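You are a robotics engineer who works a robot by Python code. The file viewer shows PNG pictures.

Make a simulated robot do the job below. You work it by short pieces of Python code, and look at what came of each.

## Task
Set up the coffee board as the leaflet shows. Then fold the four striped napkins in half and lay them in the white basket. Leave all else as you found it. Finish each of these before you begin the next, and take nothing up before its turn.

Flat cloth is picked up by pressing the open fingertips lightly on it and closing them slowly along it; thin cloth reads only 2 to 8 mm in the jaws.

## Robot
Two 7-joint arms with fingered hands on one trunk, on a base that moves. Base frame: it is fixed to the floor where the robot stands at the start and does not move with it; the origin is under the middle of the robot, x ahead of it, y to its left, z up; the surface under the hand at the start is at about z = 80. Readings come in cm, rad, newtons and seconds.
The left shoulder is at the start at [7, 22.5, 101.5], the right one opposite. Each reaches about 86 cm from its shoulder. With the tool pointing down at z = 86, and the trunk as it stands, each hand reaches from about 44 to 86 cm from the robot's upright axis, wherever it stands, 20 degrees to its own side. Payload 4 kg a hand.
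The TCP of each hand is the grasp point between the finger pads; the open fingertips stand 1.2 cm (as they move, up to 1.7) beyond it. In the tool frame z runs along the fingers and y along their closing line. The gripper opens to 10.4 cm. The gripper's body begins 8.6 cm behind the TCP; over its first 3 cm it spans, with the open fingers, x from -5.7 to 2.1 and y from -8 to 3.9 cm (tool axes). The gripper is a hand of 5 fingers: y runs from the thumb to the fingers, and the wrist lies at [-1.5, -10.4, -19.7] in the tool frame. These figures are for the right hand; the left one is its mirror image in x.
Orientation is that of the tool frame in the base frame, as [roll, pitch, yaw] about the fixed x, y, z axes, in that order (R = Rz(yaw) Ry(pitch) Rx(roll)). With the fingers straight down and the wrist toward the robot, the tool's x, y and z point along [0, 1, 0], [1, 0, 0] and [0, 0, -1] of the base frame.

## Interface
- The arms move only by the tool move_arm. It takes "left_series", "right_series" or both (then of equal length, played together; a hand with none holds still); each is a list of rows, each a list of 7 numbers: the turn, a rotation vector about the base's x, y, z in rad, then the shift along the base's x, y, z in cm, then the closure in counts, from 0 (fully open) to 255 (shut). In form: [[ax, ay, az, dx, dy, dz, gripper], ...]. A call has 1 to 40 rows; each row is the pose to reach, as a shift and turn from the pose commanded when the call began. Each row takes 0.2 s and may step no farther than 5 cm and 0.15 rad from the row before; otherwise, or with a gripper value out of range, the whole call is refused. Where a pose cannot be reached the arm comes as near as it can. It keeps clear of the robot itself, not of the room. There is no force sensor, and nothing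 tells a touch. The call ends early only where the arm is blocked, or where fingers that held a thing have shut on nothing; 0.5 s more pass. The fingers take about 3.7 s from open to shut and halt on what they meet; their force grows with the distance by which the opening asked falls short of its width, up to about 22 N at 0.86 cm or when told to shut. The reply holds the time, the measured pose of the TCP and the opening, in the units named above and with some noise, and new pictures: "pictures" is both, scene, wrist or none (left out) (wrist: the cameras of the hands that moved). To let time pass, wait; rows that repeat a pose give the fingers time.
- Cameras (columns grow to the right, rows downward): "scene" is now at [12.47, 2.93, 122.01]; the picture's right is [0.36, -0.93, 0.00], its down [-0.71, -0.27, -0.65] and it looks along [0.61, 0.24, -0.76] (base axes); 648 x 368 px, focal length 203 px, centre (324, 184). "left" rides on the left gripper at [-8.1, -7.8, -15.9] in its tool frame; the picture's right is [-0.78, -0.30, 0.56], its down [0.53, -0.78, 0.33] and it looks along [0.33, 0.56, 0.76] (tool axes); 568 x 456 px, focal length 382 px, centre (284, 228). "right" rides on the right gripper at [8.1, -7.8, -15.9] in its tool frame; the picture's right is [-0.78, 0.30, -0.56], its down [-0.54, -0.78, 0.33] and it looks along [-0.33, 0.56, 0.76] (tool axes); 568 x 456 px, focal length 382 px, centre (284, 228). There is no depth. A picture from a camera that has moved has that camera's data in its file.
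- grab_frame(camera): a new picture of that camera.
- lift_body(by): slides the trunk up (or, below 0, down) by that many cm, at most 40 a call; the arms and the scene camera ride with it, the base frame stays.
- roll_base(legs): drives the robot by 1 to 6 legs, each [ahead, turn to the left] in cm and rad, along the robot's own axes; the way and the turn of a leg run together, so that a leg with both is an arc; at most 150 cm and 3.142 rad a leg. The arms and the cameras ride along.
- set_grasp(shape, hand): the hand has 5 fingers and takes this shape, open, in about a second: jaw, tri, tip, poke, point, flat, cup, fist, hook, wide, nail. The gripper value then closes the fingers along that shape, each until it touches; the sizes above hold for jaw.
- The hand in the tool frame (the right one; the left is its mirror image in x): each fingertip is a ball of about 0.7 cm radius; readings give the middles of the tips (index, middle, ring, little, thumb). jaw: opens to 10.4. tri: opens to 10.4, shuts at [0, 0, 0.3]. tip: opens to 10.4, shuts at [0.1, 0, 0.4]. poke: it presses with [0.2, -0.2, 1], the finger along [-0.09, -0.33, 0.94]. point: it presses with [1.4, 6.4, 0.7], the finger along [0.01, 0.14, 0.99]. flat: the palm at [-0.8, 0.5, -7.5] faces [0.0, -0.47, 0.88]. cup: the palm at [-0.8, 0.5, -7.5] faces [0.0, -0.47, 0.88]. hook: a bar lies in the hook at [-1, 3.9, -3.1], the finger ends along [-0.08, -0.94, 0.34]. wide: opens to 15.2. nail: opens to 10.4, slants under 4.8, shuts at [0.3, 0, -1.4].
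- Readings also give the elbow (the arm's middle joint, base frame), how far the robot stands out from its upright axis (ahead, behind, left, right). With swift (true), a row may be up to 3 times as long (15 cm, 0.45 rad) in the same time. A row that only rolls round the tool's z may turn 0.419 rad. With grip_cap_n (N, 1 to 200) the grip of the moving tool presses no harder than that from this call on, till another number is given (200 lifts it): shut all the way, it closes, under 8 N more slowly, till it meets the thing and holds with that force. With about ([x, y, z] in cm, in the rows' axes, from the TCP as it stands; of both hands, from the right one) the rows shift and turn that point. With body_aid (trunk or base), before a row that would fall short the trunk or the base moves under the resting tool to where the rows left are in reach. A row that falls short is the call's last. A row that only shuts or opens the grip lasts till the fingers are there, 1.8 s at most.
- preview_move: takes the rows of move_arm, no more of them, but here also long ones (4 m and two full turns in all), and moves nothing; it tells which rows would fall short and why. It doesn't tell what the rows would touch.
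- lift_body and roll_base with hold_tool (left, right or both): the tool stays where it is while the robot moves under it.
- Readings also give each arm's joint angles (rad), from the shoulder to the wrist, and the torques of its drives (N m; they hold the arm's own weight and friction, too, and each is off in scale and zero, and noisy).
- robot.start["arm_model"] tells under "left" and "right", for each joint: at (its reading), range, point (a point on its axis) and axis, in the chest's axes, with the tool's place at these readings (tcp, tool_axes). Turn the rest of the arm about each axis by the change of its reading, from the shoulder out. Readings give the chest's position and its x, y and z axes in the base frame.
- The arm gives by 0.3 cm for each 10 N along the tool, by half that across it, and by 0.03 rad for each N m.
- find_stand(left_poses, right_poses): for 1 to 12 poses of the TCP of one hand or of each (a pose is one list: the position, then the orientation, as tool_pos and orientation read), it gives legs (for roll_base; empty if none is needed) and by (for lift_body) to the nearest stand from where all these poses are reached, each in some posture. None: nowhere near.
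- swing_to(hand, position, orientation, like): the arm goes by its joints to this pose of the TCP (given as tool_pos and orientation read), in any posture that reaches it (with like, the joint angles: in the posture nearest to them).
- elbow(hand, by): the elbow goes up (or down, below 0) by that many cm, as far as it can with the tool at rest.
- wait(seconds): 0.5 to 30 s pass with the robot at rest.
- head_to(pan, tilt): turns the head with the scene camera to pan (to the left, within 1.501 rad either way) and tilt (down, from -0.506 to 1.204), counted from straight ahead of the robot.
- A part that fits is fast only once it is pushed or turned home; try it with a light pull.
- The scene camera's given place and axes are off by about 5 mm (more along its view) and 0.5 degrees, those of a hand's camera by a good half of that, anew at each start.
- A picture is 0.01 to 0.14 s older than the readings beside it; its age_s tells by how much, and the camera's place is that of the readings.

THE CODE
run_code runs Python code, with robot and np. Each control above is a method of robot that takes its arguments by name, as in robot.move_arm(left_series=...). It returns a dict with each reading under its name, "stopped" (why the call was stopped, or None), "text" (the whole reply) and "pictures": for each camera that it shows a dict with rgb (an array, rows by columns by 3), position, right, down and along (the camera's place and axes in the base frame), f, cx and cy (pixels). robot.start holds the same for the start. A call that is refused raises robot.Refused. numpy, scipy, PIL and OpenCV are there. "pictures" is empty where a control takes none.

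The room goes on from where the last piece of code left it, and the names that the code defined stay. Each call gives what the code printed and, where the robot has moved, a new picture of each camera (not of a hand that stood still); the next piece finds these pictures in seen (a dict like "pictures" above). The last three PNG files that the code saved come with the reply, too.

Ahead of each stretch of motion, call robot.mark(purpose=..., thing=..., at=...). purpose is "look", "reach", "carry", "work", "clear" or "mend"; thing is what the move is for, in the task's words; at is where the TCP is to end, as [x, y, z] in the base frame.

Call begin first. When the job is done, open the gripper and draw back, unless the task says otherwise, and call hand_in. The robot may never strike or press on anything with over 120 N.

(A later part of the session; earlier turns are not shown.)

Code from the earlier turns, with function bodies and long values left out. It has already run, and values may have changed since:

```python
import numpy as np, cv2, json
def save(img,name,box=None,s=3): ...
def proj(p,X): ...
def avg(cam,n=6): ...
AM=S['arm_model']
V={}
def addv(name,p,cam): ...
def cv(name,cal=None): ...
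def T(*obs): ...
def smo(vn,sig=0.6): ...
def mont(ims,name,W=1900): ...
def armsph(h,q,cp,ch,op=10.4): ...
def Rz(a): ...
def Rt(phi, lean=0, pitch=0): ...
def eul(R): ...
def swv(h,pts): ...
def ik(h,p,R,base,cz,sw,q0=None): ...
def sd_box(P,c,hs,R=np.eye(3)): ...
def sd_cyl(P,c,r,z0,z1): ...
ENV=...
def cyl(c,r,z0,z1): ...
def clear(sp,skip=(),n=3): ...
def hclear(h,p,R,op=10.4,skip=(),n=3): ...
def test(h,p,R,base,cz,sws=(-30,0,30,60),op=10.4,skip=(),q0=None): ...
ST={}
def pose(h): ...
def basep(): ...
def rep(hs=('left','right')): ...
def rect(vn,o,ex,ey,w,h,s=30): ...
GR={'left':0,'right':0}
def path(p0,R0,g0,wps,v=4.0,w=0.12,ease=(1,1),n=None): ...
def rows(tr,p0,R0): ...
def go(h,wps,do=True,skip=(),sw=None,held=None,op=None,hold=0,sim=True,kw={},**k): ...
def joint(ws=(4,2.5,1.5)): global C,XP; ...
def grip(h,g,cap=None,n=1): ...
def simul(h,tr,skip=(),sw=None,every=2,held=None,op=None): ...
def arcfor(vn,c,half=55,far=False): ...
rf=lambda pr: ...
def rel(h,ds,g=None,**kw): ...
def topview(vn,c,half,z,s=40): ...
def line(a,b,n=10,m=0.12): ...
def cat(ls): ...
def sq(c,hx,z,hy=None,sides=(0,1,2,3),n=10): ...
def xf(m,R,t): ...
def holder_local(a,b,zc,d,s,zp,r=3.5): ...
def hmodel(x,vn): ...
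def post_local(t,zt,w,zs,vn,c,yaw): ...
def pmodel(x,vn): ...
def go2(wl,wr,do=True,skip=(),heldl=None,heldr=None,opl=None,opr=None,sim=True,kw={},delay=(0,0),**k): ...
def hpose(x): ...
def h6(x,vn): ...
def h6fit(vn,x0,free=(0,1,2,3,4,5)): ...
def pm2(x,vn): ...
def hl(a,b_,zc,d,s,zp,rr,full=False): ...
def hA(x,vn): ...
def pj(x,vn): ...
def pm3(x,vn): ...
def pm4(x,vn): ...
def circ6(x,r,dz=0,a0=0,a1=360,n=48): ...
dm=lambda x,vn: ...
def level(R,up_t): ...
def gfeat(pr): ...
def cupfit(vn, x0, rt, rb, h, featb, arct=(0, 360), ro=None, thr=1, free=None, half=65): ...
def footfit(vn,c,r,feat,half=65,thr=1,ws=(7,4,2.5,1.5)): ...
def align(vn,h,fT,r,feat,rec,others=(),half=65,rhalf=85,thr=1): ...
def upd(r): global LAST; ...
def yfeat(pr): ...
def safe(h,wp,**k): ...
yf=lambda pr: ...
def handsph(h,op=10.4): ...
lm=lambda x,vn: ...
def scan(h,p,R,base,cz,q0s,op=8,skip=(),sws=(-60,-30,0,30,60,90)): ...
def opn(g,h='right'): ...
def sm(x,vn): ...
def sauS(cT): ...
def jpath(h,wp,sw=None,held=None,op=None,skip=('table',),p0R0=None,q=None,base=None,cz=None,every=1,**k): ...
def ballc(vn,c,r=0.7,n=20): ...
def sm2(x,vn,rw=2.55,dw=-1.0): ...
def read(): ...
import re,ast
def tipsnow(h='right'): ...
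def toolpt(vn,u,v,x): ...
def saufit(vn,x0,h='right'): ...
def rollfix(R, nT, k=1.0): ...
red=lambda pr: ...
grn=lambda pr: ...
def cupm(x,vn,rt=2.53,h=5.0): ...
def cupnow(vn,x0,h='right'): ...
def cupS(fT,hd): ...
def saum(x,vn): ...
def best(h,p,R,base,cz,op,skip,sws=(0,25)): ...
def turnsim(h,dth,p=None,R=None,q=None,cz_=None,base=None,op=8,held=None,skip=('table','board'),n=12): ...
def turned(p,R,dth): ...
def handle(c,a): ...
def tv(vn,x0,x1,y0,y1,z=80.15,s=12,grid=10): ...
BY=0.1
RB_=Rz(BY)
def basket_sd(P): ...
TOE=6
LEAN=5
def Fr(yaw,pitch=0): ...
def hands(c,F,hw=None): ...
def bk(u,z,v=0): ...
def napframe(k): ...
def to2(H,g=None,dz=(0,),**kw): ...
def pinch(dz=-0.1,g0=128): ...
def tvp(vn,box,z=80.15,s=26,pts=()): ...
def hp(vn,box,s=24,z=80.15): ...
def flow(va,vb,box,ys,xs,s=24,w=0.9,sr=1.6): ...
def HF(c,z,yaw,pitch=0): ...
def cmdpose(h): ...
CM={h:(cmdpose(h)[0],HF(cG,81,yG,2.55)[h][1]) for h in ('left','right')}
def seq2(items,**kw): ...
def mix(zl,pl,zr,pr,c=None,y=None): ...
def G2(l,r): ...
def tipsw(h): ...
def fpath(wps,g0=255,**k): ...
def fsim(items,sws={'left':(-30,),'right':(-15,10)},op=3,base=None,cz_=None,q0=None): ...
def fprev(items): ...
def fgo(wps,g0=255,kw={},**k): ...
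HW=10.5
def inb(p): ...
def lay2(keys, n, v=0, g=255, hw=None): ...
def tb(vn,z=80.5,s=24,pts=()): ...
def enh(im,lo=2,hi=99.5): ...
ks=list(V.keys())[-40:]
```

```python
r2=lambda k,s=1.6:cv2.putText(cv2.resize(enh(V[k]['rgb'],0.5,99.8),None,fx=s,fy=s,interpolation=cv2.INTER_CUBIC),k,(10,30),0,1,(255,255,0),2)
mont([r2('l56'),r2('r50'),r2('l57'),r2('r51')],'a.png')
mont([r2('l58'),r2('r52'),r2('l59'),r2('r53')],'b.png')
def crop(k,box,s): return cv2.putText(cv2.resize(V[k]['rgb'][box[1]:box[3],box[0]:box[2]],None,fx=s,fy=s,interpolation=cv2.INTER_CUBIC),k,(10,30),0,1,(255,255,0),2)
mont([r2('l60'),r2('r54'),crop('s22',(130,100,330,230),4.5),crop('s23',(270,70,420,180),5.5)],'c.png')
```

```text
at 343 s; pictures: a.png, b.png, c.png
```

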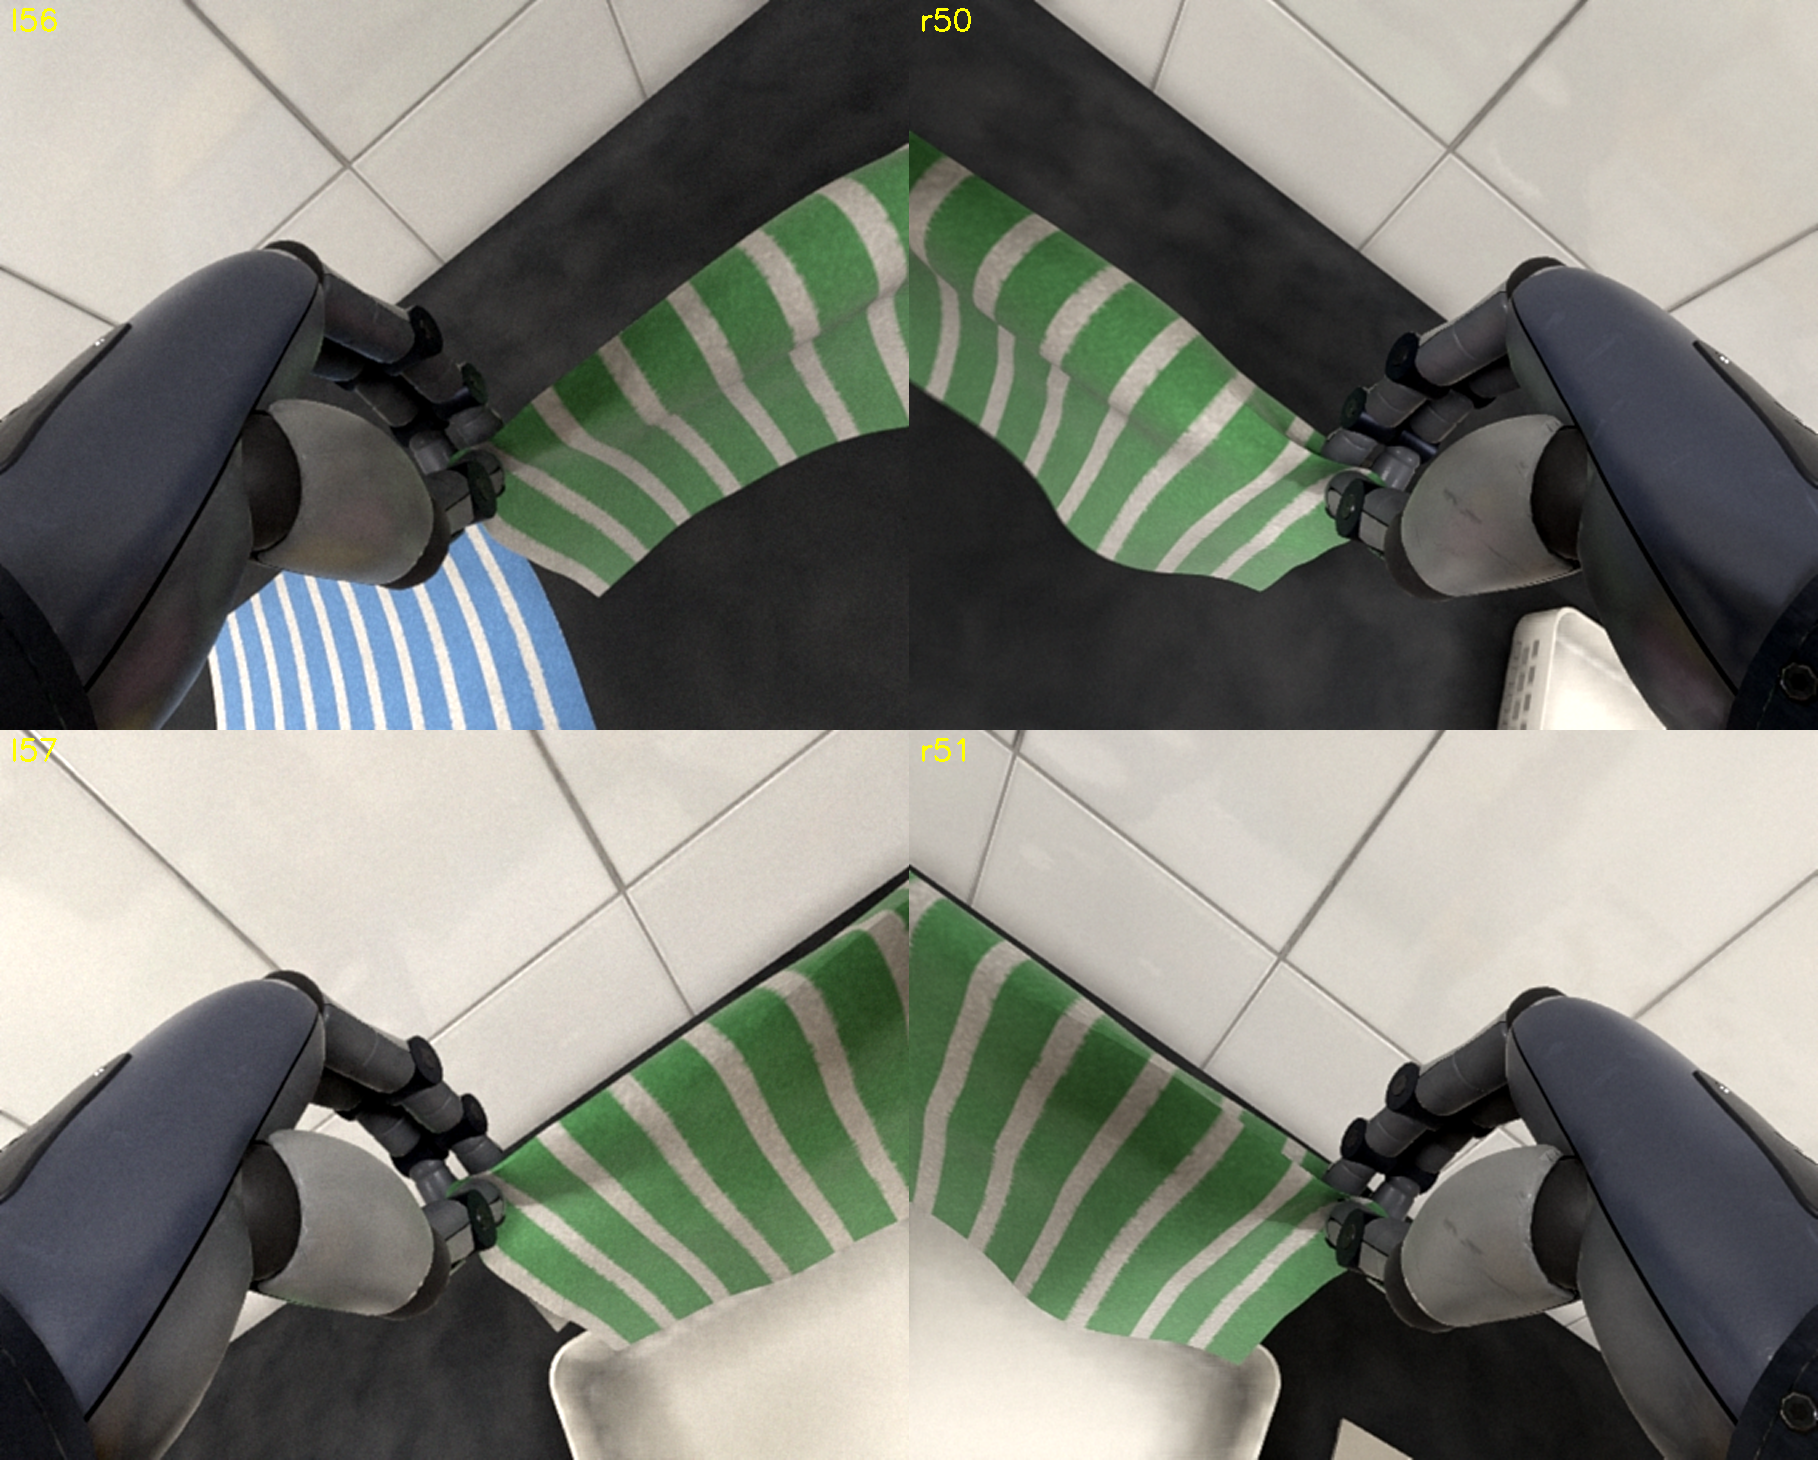

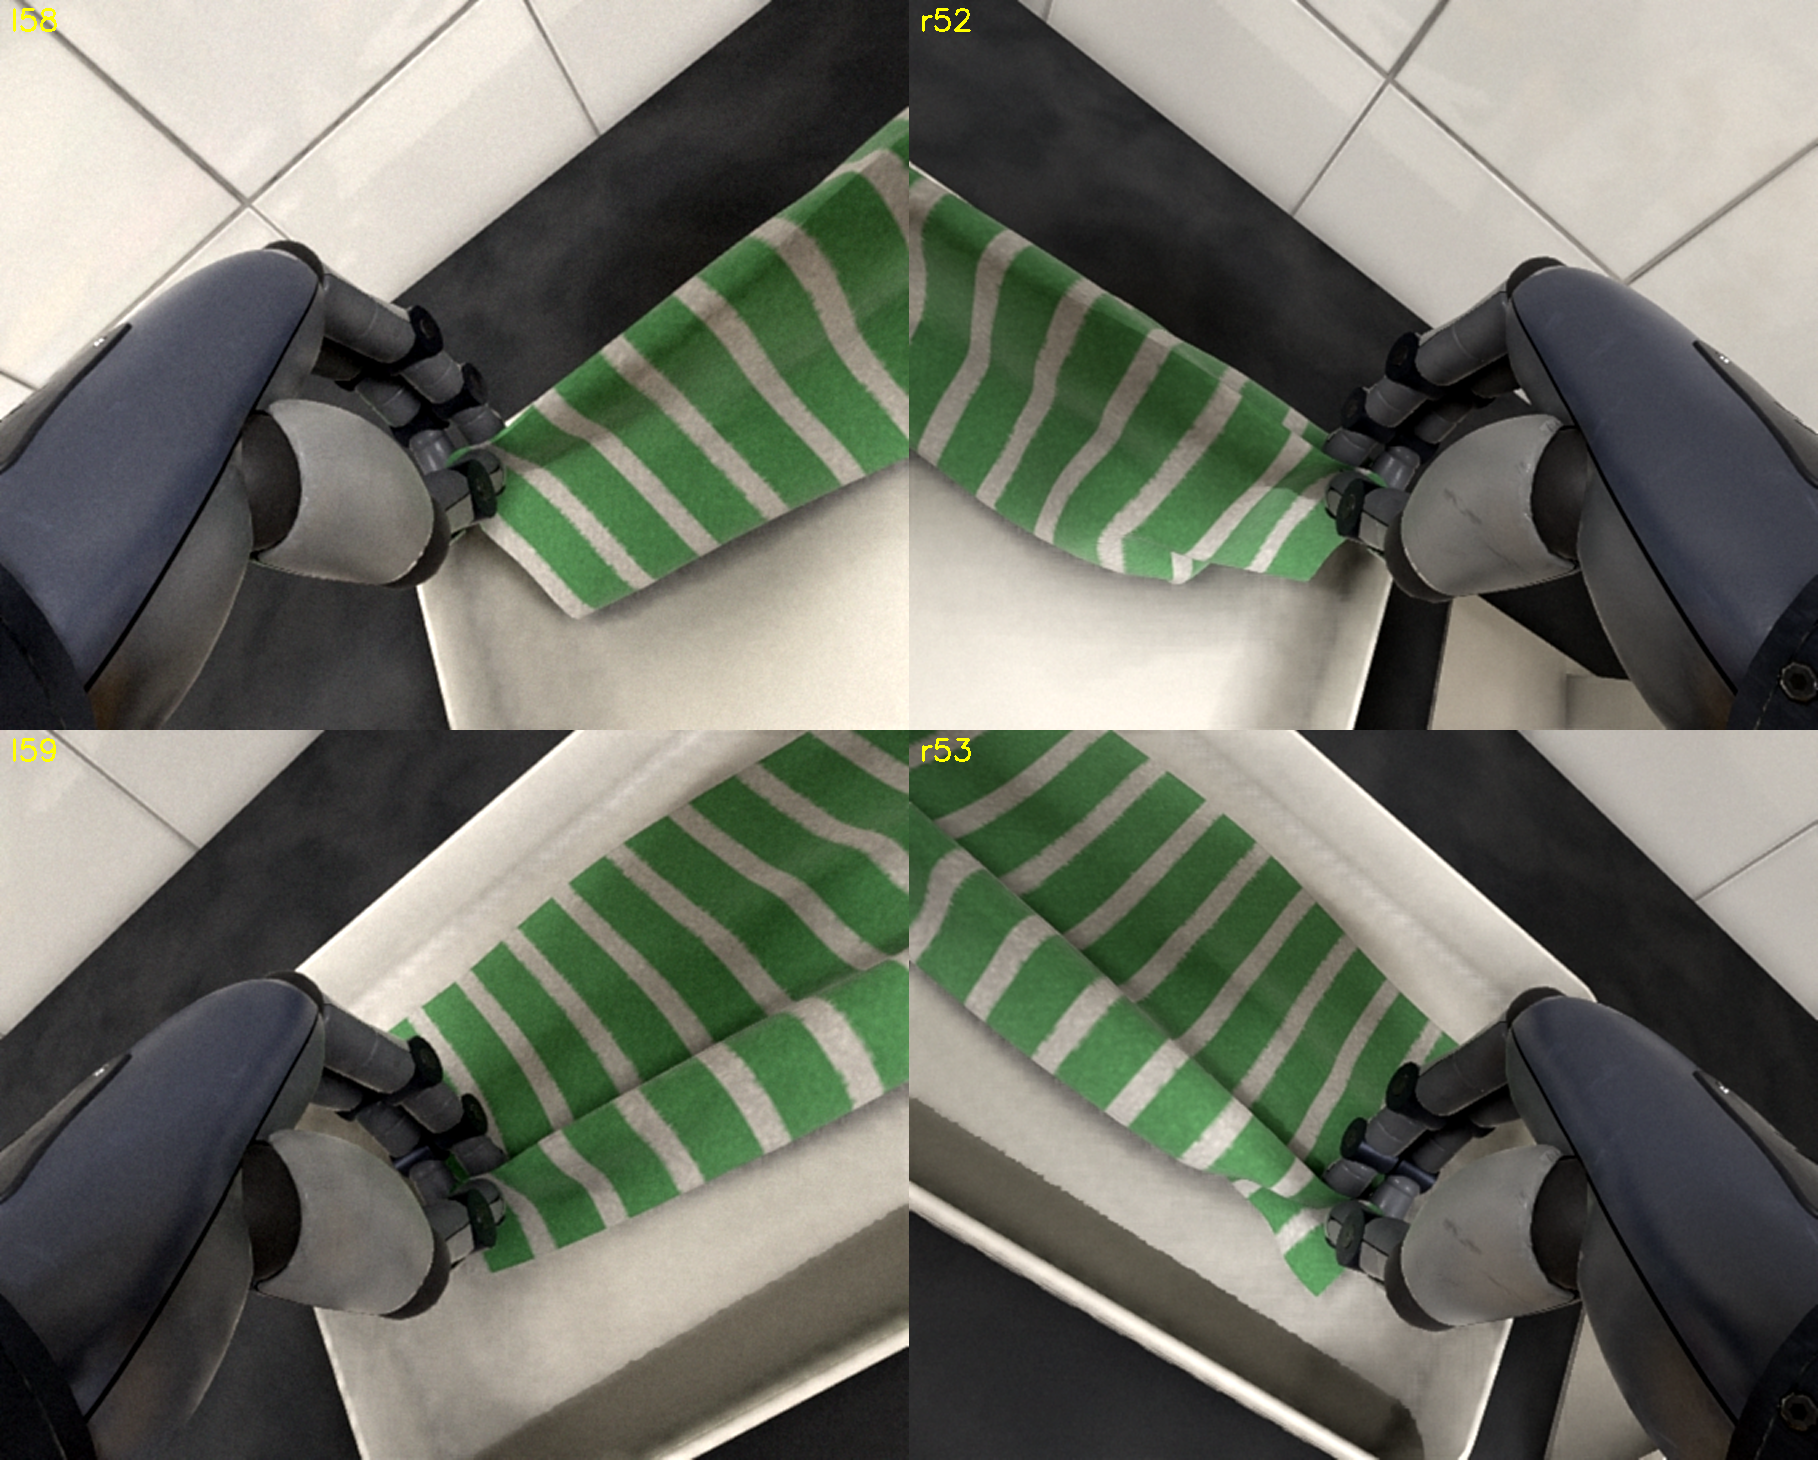

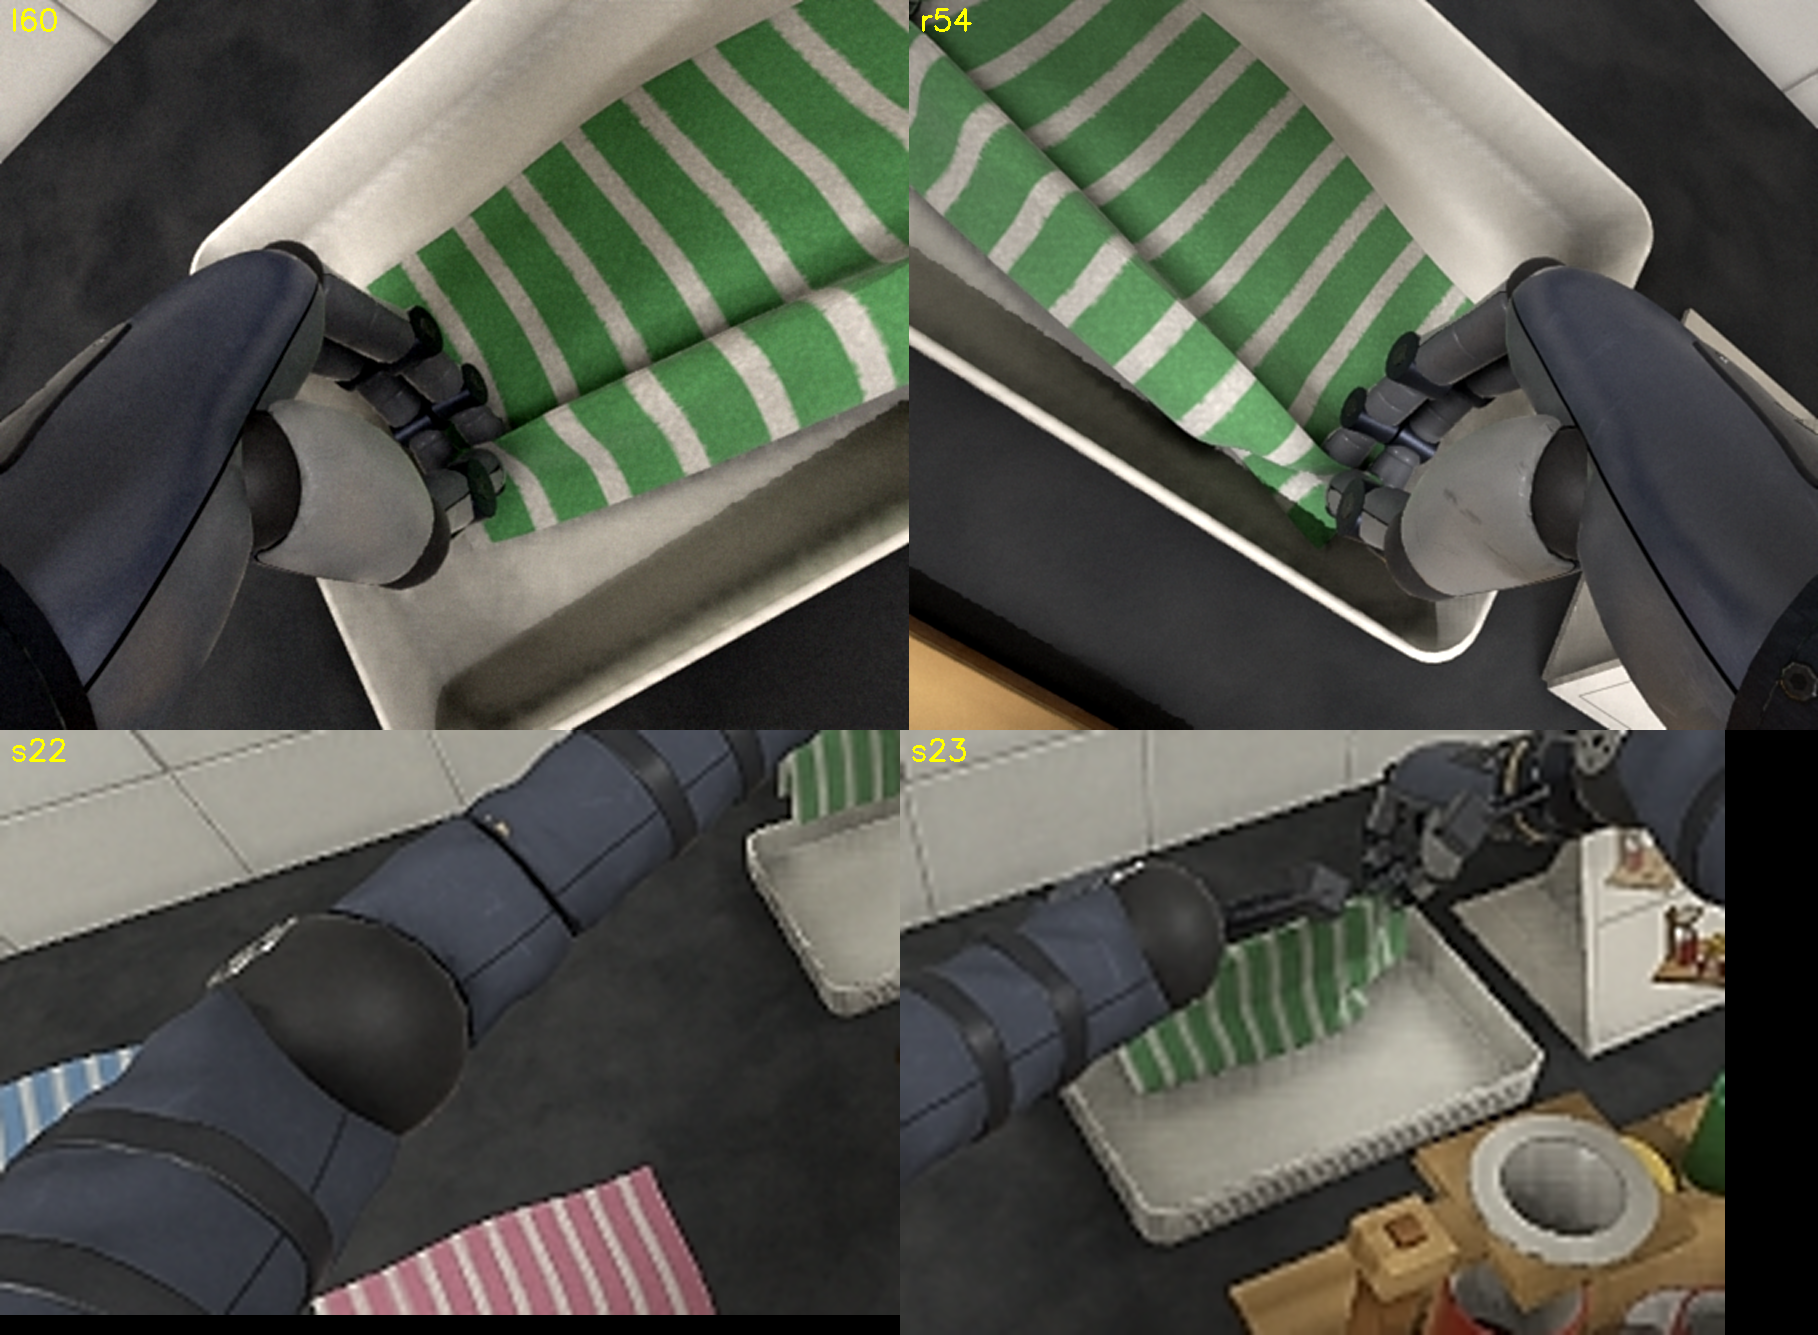

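```python
b_,c_=basep();print(b_,c_,HW,TOE,LEAN,ST['left_elbow'],ST['right_elbow'])
def chk(H,base=None,cz=None,sws={'left':(-30,),'right':(-15,10)},op=3,skip=('table','board')):
    b,c=basep();b=b if base is None else base;c=c if cz is None else cz;o=[]
    for h in H:
        for sw in sws[h]:
            q,e,s=ik(h,*H[h],b,c,sw,np.array(ST[h+'_joint angles']))
            o.append(f"{h[0]}{sw}: e{e:.2f} q4 {q[3]:.2f} {clear(armsph(h,q,[b[0],b[1],c],b[2],op),skip,3)}")
    return '\n   '.join(o)
for u,z,pt in [(8,94,19),(8,94,25),(8.5,94,28),(-5,84,0),(-5,84,8),(-5,84,15),(-2,86,15),(1,89,20)]:
    print(u,z,pt,'\n  ',chk(hands(bk(u,z),Fr(BY,pt),10.5)))
```

```text
(1.25, 54.95, -0.1548238330424703) 124.02 10.5 6 5 [41.3, 66.5, 113.3] [23.1, 5.2, 116.5]
8 94 19 
   l-30: e0.00 q4 0.72 [(9.1, 'basket', 30), (14.4, 'holder', 53), (15.1, 'post', 53)]
   r-15: e0.00 q4 0.65 [(4.7, 'leaflet', 41), (9.1, 'basket', 30), (9.6, 'dripB', 57)]
   r10: e0.00 q4 0.65 [(4.7, 'leaflet', 41), (9.1, 'basket', 30), (11.2, 'holder', 55)]
8 94 25 
   l-30: e0.00 q4 0.78 [(8.9, 'basket', 30), (12.8, 'holder', 53), (13.6, 'post', 52)]
   r-15: e0.00 q4 0.74 [(4.8, 'leaflet', 41), (8.7, 'holder', 56), (8.8, 'dripB', 57)]
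   r10: e0.00 q4 0.74 [(4.8, 'leaflet', 41), (8.9, 'basket', 30), (10.4, 'holder', 55)]
8.5 94 28 
   l-30: e0.00 q4 0.76 [(8.6, 'basket', 30), (12.3, 'holder', 53), (13.1, 'post', 52)]
   r-15: e0.00 q4 0.73 [(4.8, 'leaflet', 41), (8.2, 'holder', 56), (8.3, 'dripB', 57)]
   r10: e0.00 q4 0.73 [(4.8, 'leaflet', 41), (8.6, 'basket', 30), (9.7, 'holder', 55)]
-5 84 0 
   l-30: e0.00 q4 0.98 [(1.3, 'basket', 29), (6.2, 'holder', 47), (6.8, 'dripB', 47)]
   r-15: e0.00 q4 1.03 [(1.3, 'basket', 29), (5.3, 'leaflet', 39), (6.3, 'holder', 47)]
   r10: e0.00 q4 1.03 [(1.3, 'basket', 29), (5.3, 'leaflet', 39), (6.3, 'holder', 47)]
-5 84 8 
   l-30: e0.00 q4 1.04 [(1.0, 'basket', 29), (3.7, 'holder', 47), (4.5, 'dripB', 47)]
   r-15: e0.00 q4 1.13 [(1.0, 'basket', 29), (3.8, 'holder', 47), (5.3, 'leaflet', 18)]
   r10: e0.00 q4 1.13 [(1.0, 'basket', 29), (3.8, 'holder', 47), (5.3, 'leaflet', 18)]
-5 84 15 
   l-30: e0.00 q4 1.07 [(0.7, 'basket', 28), (1.9, 'holder', 47), (2.6, 'dripB', 47)]
   r-15: e0.00 q4 1.18 [(0.7, 'basket', 28), (2.0, 'holder', 47), (4.1, 'dripB', 47)]
   r10: e0.00 q4 1.18 [(0.7, 'basket', 28), (2.0, 'holder', 47), (4.1, 'dripB', 47)]
-2 86 15 
   l-30: e0.00 q4 1.01 [(4.0, 'basket', 11), (4.9, 'holder', 47), (5.6, 'dripB', 47)]
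   r-15: e0.00 q4 1.09 [(4.0, 'basket', 11), (5.0, 'holder', 47), (5.2, 'leaflet', 18)]
   r10: e0.00 q4 1.09 [(4.0, 'basket', 11), (5.0, 'holder', 47), (5.2, 'leaflet', 18)]
1 89 20 
   l-30: e0.00 q4 0.99 [(5.6, 'basket', 30), (6.9, 'holder', 46), (7.5, 'dripB', 47)]
   r-15: e0.00 q4 1.04 [(5.2, 'leaflet', 39), (5.6, 'basket', 30), (7.0, 'holder', 47)]
   r10: e0.00 q4 1.04 [(5.2, 'leaflet', 39), (5.6, 'basket', 30), (7.0, 'holder', 47)]
at 343 s; pictures: none, as the robot has not moved
```

```python
for u,z,pt in [(10,95,25),(12,95.5,28),(13,96,30),(14,96,32),(13,99,30)]:
    H=hands(bk(u,z),Fr(BY,pt),10.5)
    print(u,z,pt,'\n  ',chk(H,sws={'left':(-30,),'right':(-15,)}))
    t=robot.preview_move(**{h+'_series':rows([(H[h][0],H[h][1],200)],*CM[h]) for h in CM})['text']
    print('   ',' | '.join(l for l in t.split('\n') if 'fingertips' not in l)[:400])
print(AM['right']['range'],ST['right_joint angles'],ST['left_joint angles'])
```

```text
10 95 25 
   l-30: e0.00 q4 0.66 [(9.3, 'basket', 30), (14.3, 'holder', 53), (15.1, 'post', 53)]
   r-15: e0.00 q4 0.57 [(4.7, 'leaflet', 42), (9.0, 'dripB', 57), (9.0, 'holder', 56)]
    every row is in reach
12 95.5 28 
   l-30: e0.00 q4 0.53 [(9.5, 'basket', 30), (14.8, 'holder', 54), (14.9, 'wall', 8)]
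   r-15: e0.00 q4 0.33 [(4.5, 'leaflet', 42), (8.4, 'holder', 56), (8.7, 'dripB', 57)]
    every row is in reach
13 96 30 
   l-30: e0.00 q4 0.45 [(10.0, 'basket', 30), (14.1, 'wall', 8), (14.9, 'holder', 54)]
   r-15: e0.17 q4 0.13 [(4.6, 'leaflet', 42), (8.4, 'holder', 56), (8.8, 'dripB', 57)]
    every row is in reach
14 96 32 
   l-30: e0.00 q4 0.31 [(10.1, 'basket', 30), (13.3, 'wall', 8), (14.6, 'holder', 54)]
   r-15: e0.72 q4 0.13 [(4.9, 'leaflet', 42), (7.9, 'holder', 56), (8.3, 'dripB', 57)]
    right hand would fall short: row 1 (row 1: the arm is stretched; short by 1.3 cm and 0.035 rad; the last pose is in reach with the trunk moved by -5.0 cm; with body_aid the robot looks for a place from which the rows are in reach)
13 99 30 
   l-30: e0.00 q4 0.56 [(13.0, 'basket', 30), (14.1, 'wall', 8), (16.3, 'holder', 54)]
   r-15: e0.00 q4 0.37 [(4.6, 'leaflet', 42), (10.4, 'holder', 56), (10.5, 'dripB', 58)]
    every row is in reach
[[-1.15192, 2.96706], [-0.40143, 2.56563], [-2.56563, 2.56563], [0.03491, 2.51327], [-2.86234, 2.86234], [-2.00713, 2.00713], [-3.00197, 3.00197]] [1.232, 0.841, -1.415, 1.155, 1.541, -0.747, -0.091] [1.23, -0.091, -1.485, 1.052, 0.592, -1.281, 1.435]
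at 343 s; pictures: scene
```

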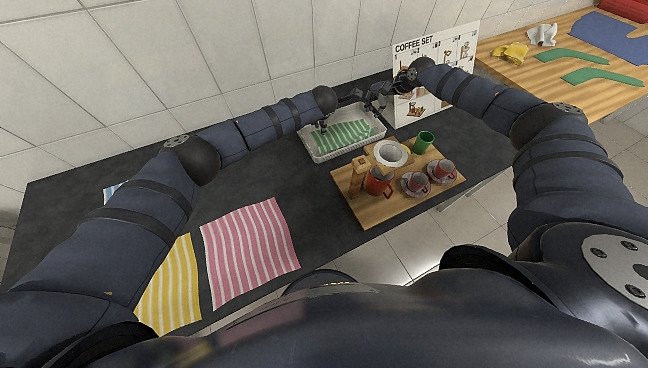

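```python
addv('l62',avg('left',14),'left');addv('r56',avg('right',14),'right')
def zc(k,box,s=6,pts=()):
    im=cv2.resize(enh(V[k]['rgb'][box[1]:box[3],box[0]:box[2]],0.5,99.8),None,fx=s,fy=s,interpolation=cv2.INTER_CUBIC)
    for x in range((box[0]//20+1)*20,box[2],20): cv2.putText(im,str(x),(int((x-box[0]+.5)*s)-12,12),0,0.45,(255,255,0),1);cv2.line(im,(int((x-box[0]+.5)*s),14),(int((x-box[0]+.5)*s),22),(255,255,0),1)
    for y in range((box[1]//20+1)*20,box[3],20): cv2.putText(im,str(y),(0,int((y-box[1]+.5)*s)+4),0,0.45,(255,255,0),1);cv2.line(im,(28,int((y-box[1]+.5)*s)),(36,int((y-box[1]+.5)*s)),(255,255,0),1)
    for q in pts:
        a=(proj(cv(k),q)-box[:2]+.5)*s;cv2.drawMarker(im,(int(a[0]),int(a[1])),(255,0,0),cv2.MARKER_CROSS,10,1)
    return im
mont([zc('l62',(300,260,450,400)),zc('r56',(120,260,280,400))],'a.png')
mont([zc('s27',(300,105,390,165),14)],'b.png')
```

```text
at 343 s; pictures: a.png, b.png
```

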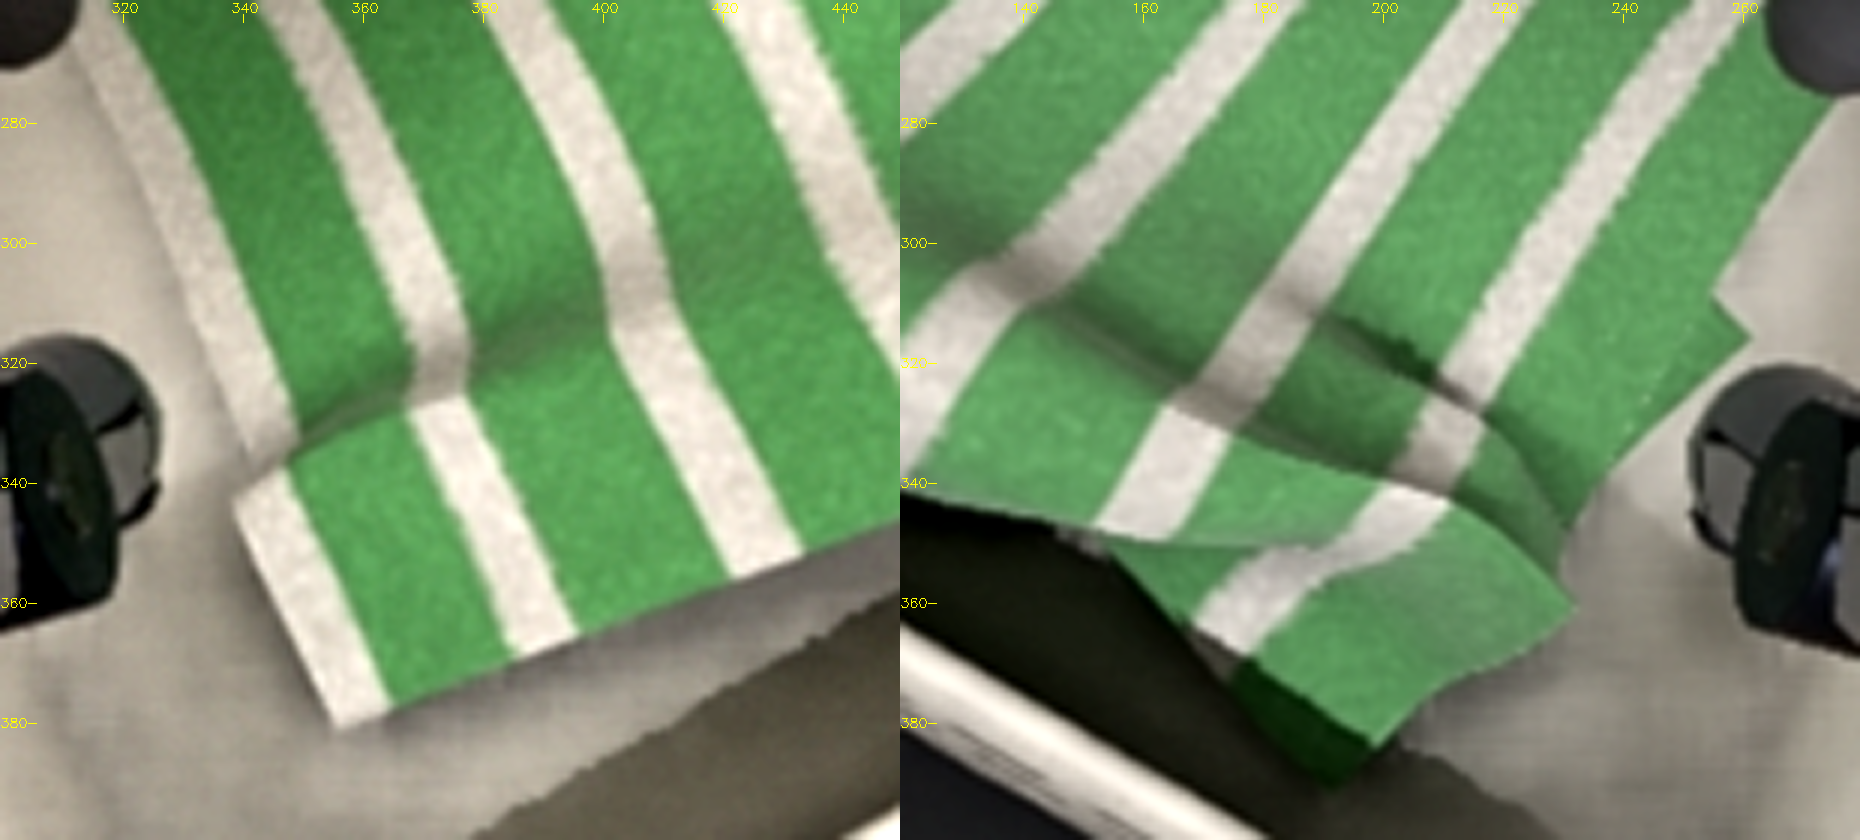

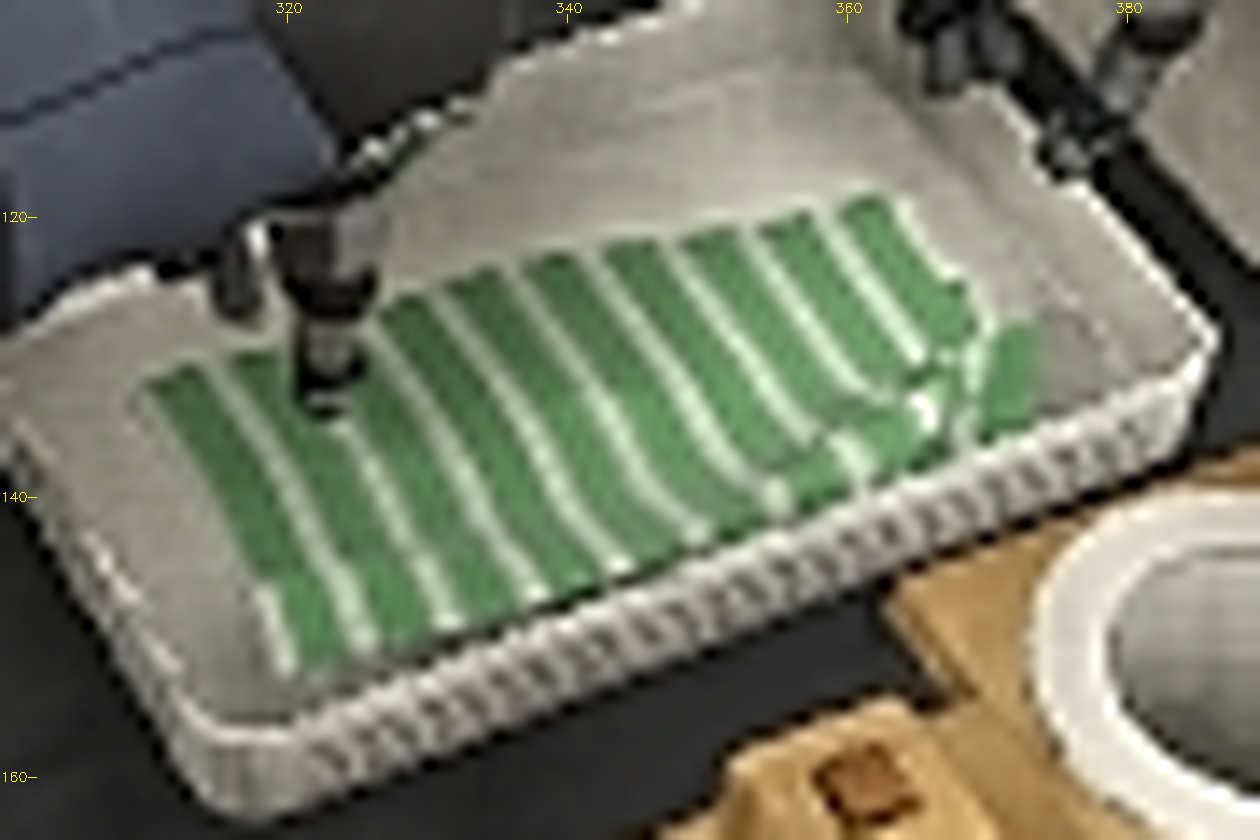

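```python
def T1(*o):
    X,e=T(*[(n,u*3,v*3) for n,u,v in o]);return np.round(inb(X),2),round(e,2)
print('R under corner',T1(('r56',261,316),('s27',368.6,124.6)))
print('R apex edge',T1(('r56',232,360),('s27',373.3,127.3)))
print('R apex stripe',T1(('r56',206,341),('s27',369.8,127.6)))
print('R stripe2',T1(('r56',170,328),('s27',365.3,132.3)))
print('L top corner',T1(('r56',50,68),('s27',309.6,131.6)))
print('L wrinkle',T1(('l62',347,338),('s27',319.3,146.2)))
print('L fold',T1(('l62',364,377),('s27',320.8,152.6)))
print(V['r56']['position'],V['l62']['position'])
```

```text
R under corner (array([ -1.33, -12.99,  80.77]), np.float64(1.2))
R apex edge (array([ -6.36, -11.28,  84.41]), np.float64(3.1))
R apex stripe (array([-6.6 , -9.1 , 85.43]), np.float64(1.4))
R stripe2 (array([-6.72, -7.16, 83.92]), np.float64(0.3))
L top corner (array([ 6.21, 11.16, 80.47]), np.float64(2.6))
L wrinkle (array([-3.71, 11.51, 82.13]), np.float64(0.5))
L fold (array([-6.15, 12.01, 81.18]), np.float64(1.2))
[ 54.02  18.13 107.53] [ 54.16  27.42 107.48]
at 343 s; pictures: none, as the robot has not moved
```

```python
def hp(h,u,v,z,pt):
    F=Fr(BY,pt);return (bk(u,z,v),hands([0,0,0],F)[h][1])
for a in [(-6.4,-9.7,83.9,-4),(-6.4,-9.7,83.9,-8),(-6.4,-9.7,83.9,-12),(3.5,-6,92,18),(-6.5,-10,84,0),(-6.5,-10,84.5,5)]:
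    print(a,chk({'right':hp('right',*a)},op=3))
for g in (185,192,200,215):
    r=robot.preview_move(right_series=[[0,0,0,0,0,0,g]]);t=np.array(ast.literal_eval(re.search(r'\(base frame\): (\[\[.*\]\])',r['text']).group(1)));print(g,[np.round(inb(x),2).tolist() for x in t])
```

```text
(-6.4, -9.7, 83.9, -4) r-15: e0.00 q4 1.07 [(0.2, 'basket', 30), (6.1, 'holder', 47), (6.1, 'leaflet', 18)]
   r10: e0.00 q4 1.07 [(0.2, 'basket', 30), (6.1, 'holder', 47), (6.1, 'leaflet', 18)]
(-6.4, -9.7, 83.9, -8) r-15: e0.00 q4 1.00 [(0.2, 'basket', 30), (6.1, 'leaflet', 39), (7.4, 'holder', 54)]
   r10: e0.00 q4 1.00 [(0.2, 'basket', 30), (6.1, 'leaflet', 39), (7.5, 'holder', 47)]
(-6.4, -9.7, 83.9, -12) r-15: e0.00 q4 0.92 [(0.3, 'basket', 30), (6.0, 'leaflet', 39), (7.5, 'holder', 54)]
   r10: e0.00 q4 0.92 [(0.3, 'basket', 30), (6.0, 'leaflet', 39), (8.3, 'yellowB', 28)]
(3.5, -6, 92, 18) r-15: e0.00 q4 1.09 [(7.0, 'holder', 54), (7.5, 'dripB', 55), (8.4, 'basket', 11)]
   r10: e0.00 q4 1.09 [(8.4, 'basket', 11), (8.6, 'holder', 53), (9.6, 'leaflet', 40)]
(-6.5, -10, 84, 0) r-15: e0.00 q4 1.13 [(0.1, 'basket', 30), (4.7, 'holder', 47), (5.8, 'leaflet', 18)]
   r10: e0.00 q4 1.13 [(0.1, 'basket', 30), (4.7, 'holder', 47), (5.8, 'leaflet', 18)]
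(-6.5, -10, 84.5, 5) r-15: e0.00 q4 1.20 [(0.2, 'basket', 30), (3.2, 'holder', 47), (4.9, 'dripB', 47)]
   r10: e0.00 q4 1.20 [(0.2, 'basket', 30), (3.2, 'holder', 47), (4.9, 'dripB', 47)]
185 [[-2.7, -9.38, 90.7], [-2.68, -11.19, 90.5], [-4.92, -13.48, 96.4], [-4.95, -14.78, 96.9], [-6.55, -10.7, 90.7]]
192 [[-2.7, -9.38, 90.7], [-2.68, -11.19, 90.5], [-4.92, -13.48, 96.4], [-4.95, -14.78, 96.9], [-6.55, -10.7, 90.7]]
200 [[-2.7, -9.38, 90.7], [-2.68, -11.19, 90.5], [-4.92, -13.48, 96.4], [-4.95, -14.78, 96.9], [-6.55, -10.7, 90.7]]
215 [[-2.7, -9.38, 90.7], [-2.68, -11.19, 90.5], [-4.92, -13.48, 96.4], [-4.95, -14.78, 96.9], [-6.55, -10.7, 90.7]]
at 343 s; pictures: scene
```

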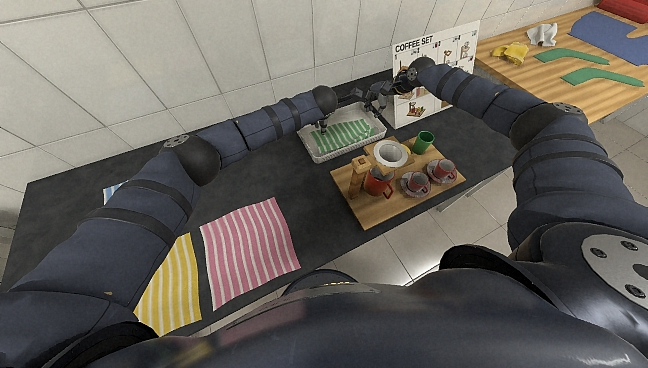

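```python
def hpath(h,keys,g0=None,**k):
    # keys: (u,v,z,pitch[,g])
    g0=GR[h] if g0 is None else g0
    return path(*CM[h],g0,[(*hp(h,*a[:4]),a[4] if len(a)>4 else None) for a in keys],**k)
def both(kl,kr,**k):
    K={'left':kl,'right':kr};tr={h:hpath(h,K[h],**k) for h in K if K[h]};n=max(len(t) for t in tr.values())
    tr={h:(hpath(h,K[h],n=n,**k) if K[h] else [(CM[h][0],CM[h][1],GR[h])]*n) for h in K}
    return [({h:tr[h][i][:2] for h in K},{h:int(round(tr[h][i][2])) for h in K}) for i in range(n)]
NV={'l':62,'r':56,'s':27}
def snap(n=8,cams='lrs'):
    o=[]
    for c in cams:
        NV[c]+=1;cam={'l':'left','r':'right','s':'scene'}[c];k=c+str(NV[c]);addv(k,avg(cam,n),cam);o.append(k)
    print(o);return o
robot.mark(purpose='mend',thing='green napkin',at=[float(x) for x in bk(-6.4,83.9,-9.7)])
it=both([(-2.5,12.5,92,0)],[(-6.1,-9.7,87.2,-6)],v=2.0,w=0.06);print(len(it),fprev(it))
seq2(it);k=snap()
mont([r2(k[0]),r2(k[1])],'a.png');mont([zc(k[1],(120,260,340,456),5),zc(k[2],(330,105,390,150),14)],'b.png')
```

```text
4 every row is in reach
NOTE ["left joints allow a turn about the tool's z of: [1.745, -0.698]", "right joints allow a turn about the tool's z of: [2.094, -0.698]"]
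left off [ 0.07 -0.03  0.01] [ 0.19 -0.21 -0.04] w 2.21 y [ 1.84  1.8  -1.87] z [91.7  91.59 91.65]
right off [-0.03  0.04 -0.03] [-0.25 -0.4  -0.02] w 2.35 y [ 1.89  1.89 -2.02] z [86.74 86.43 87.02]
t 344.4 elb [23.8, 6.1, 115.3]
['l63', 'r57', 's28']
at 344 s; pictures: scene, right, left, a.png, b.png
```

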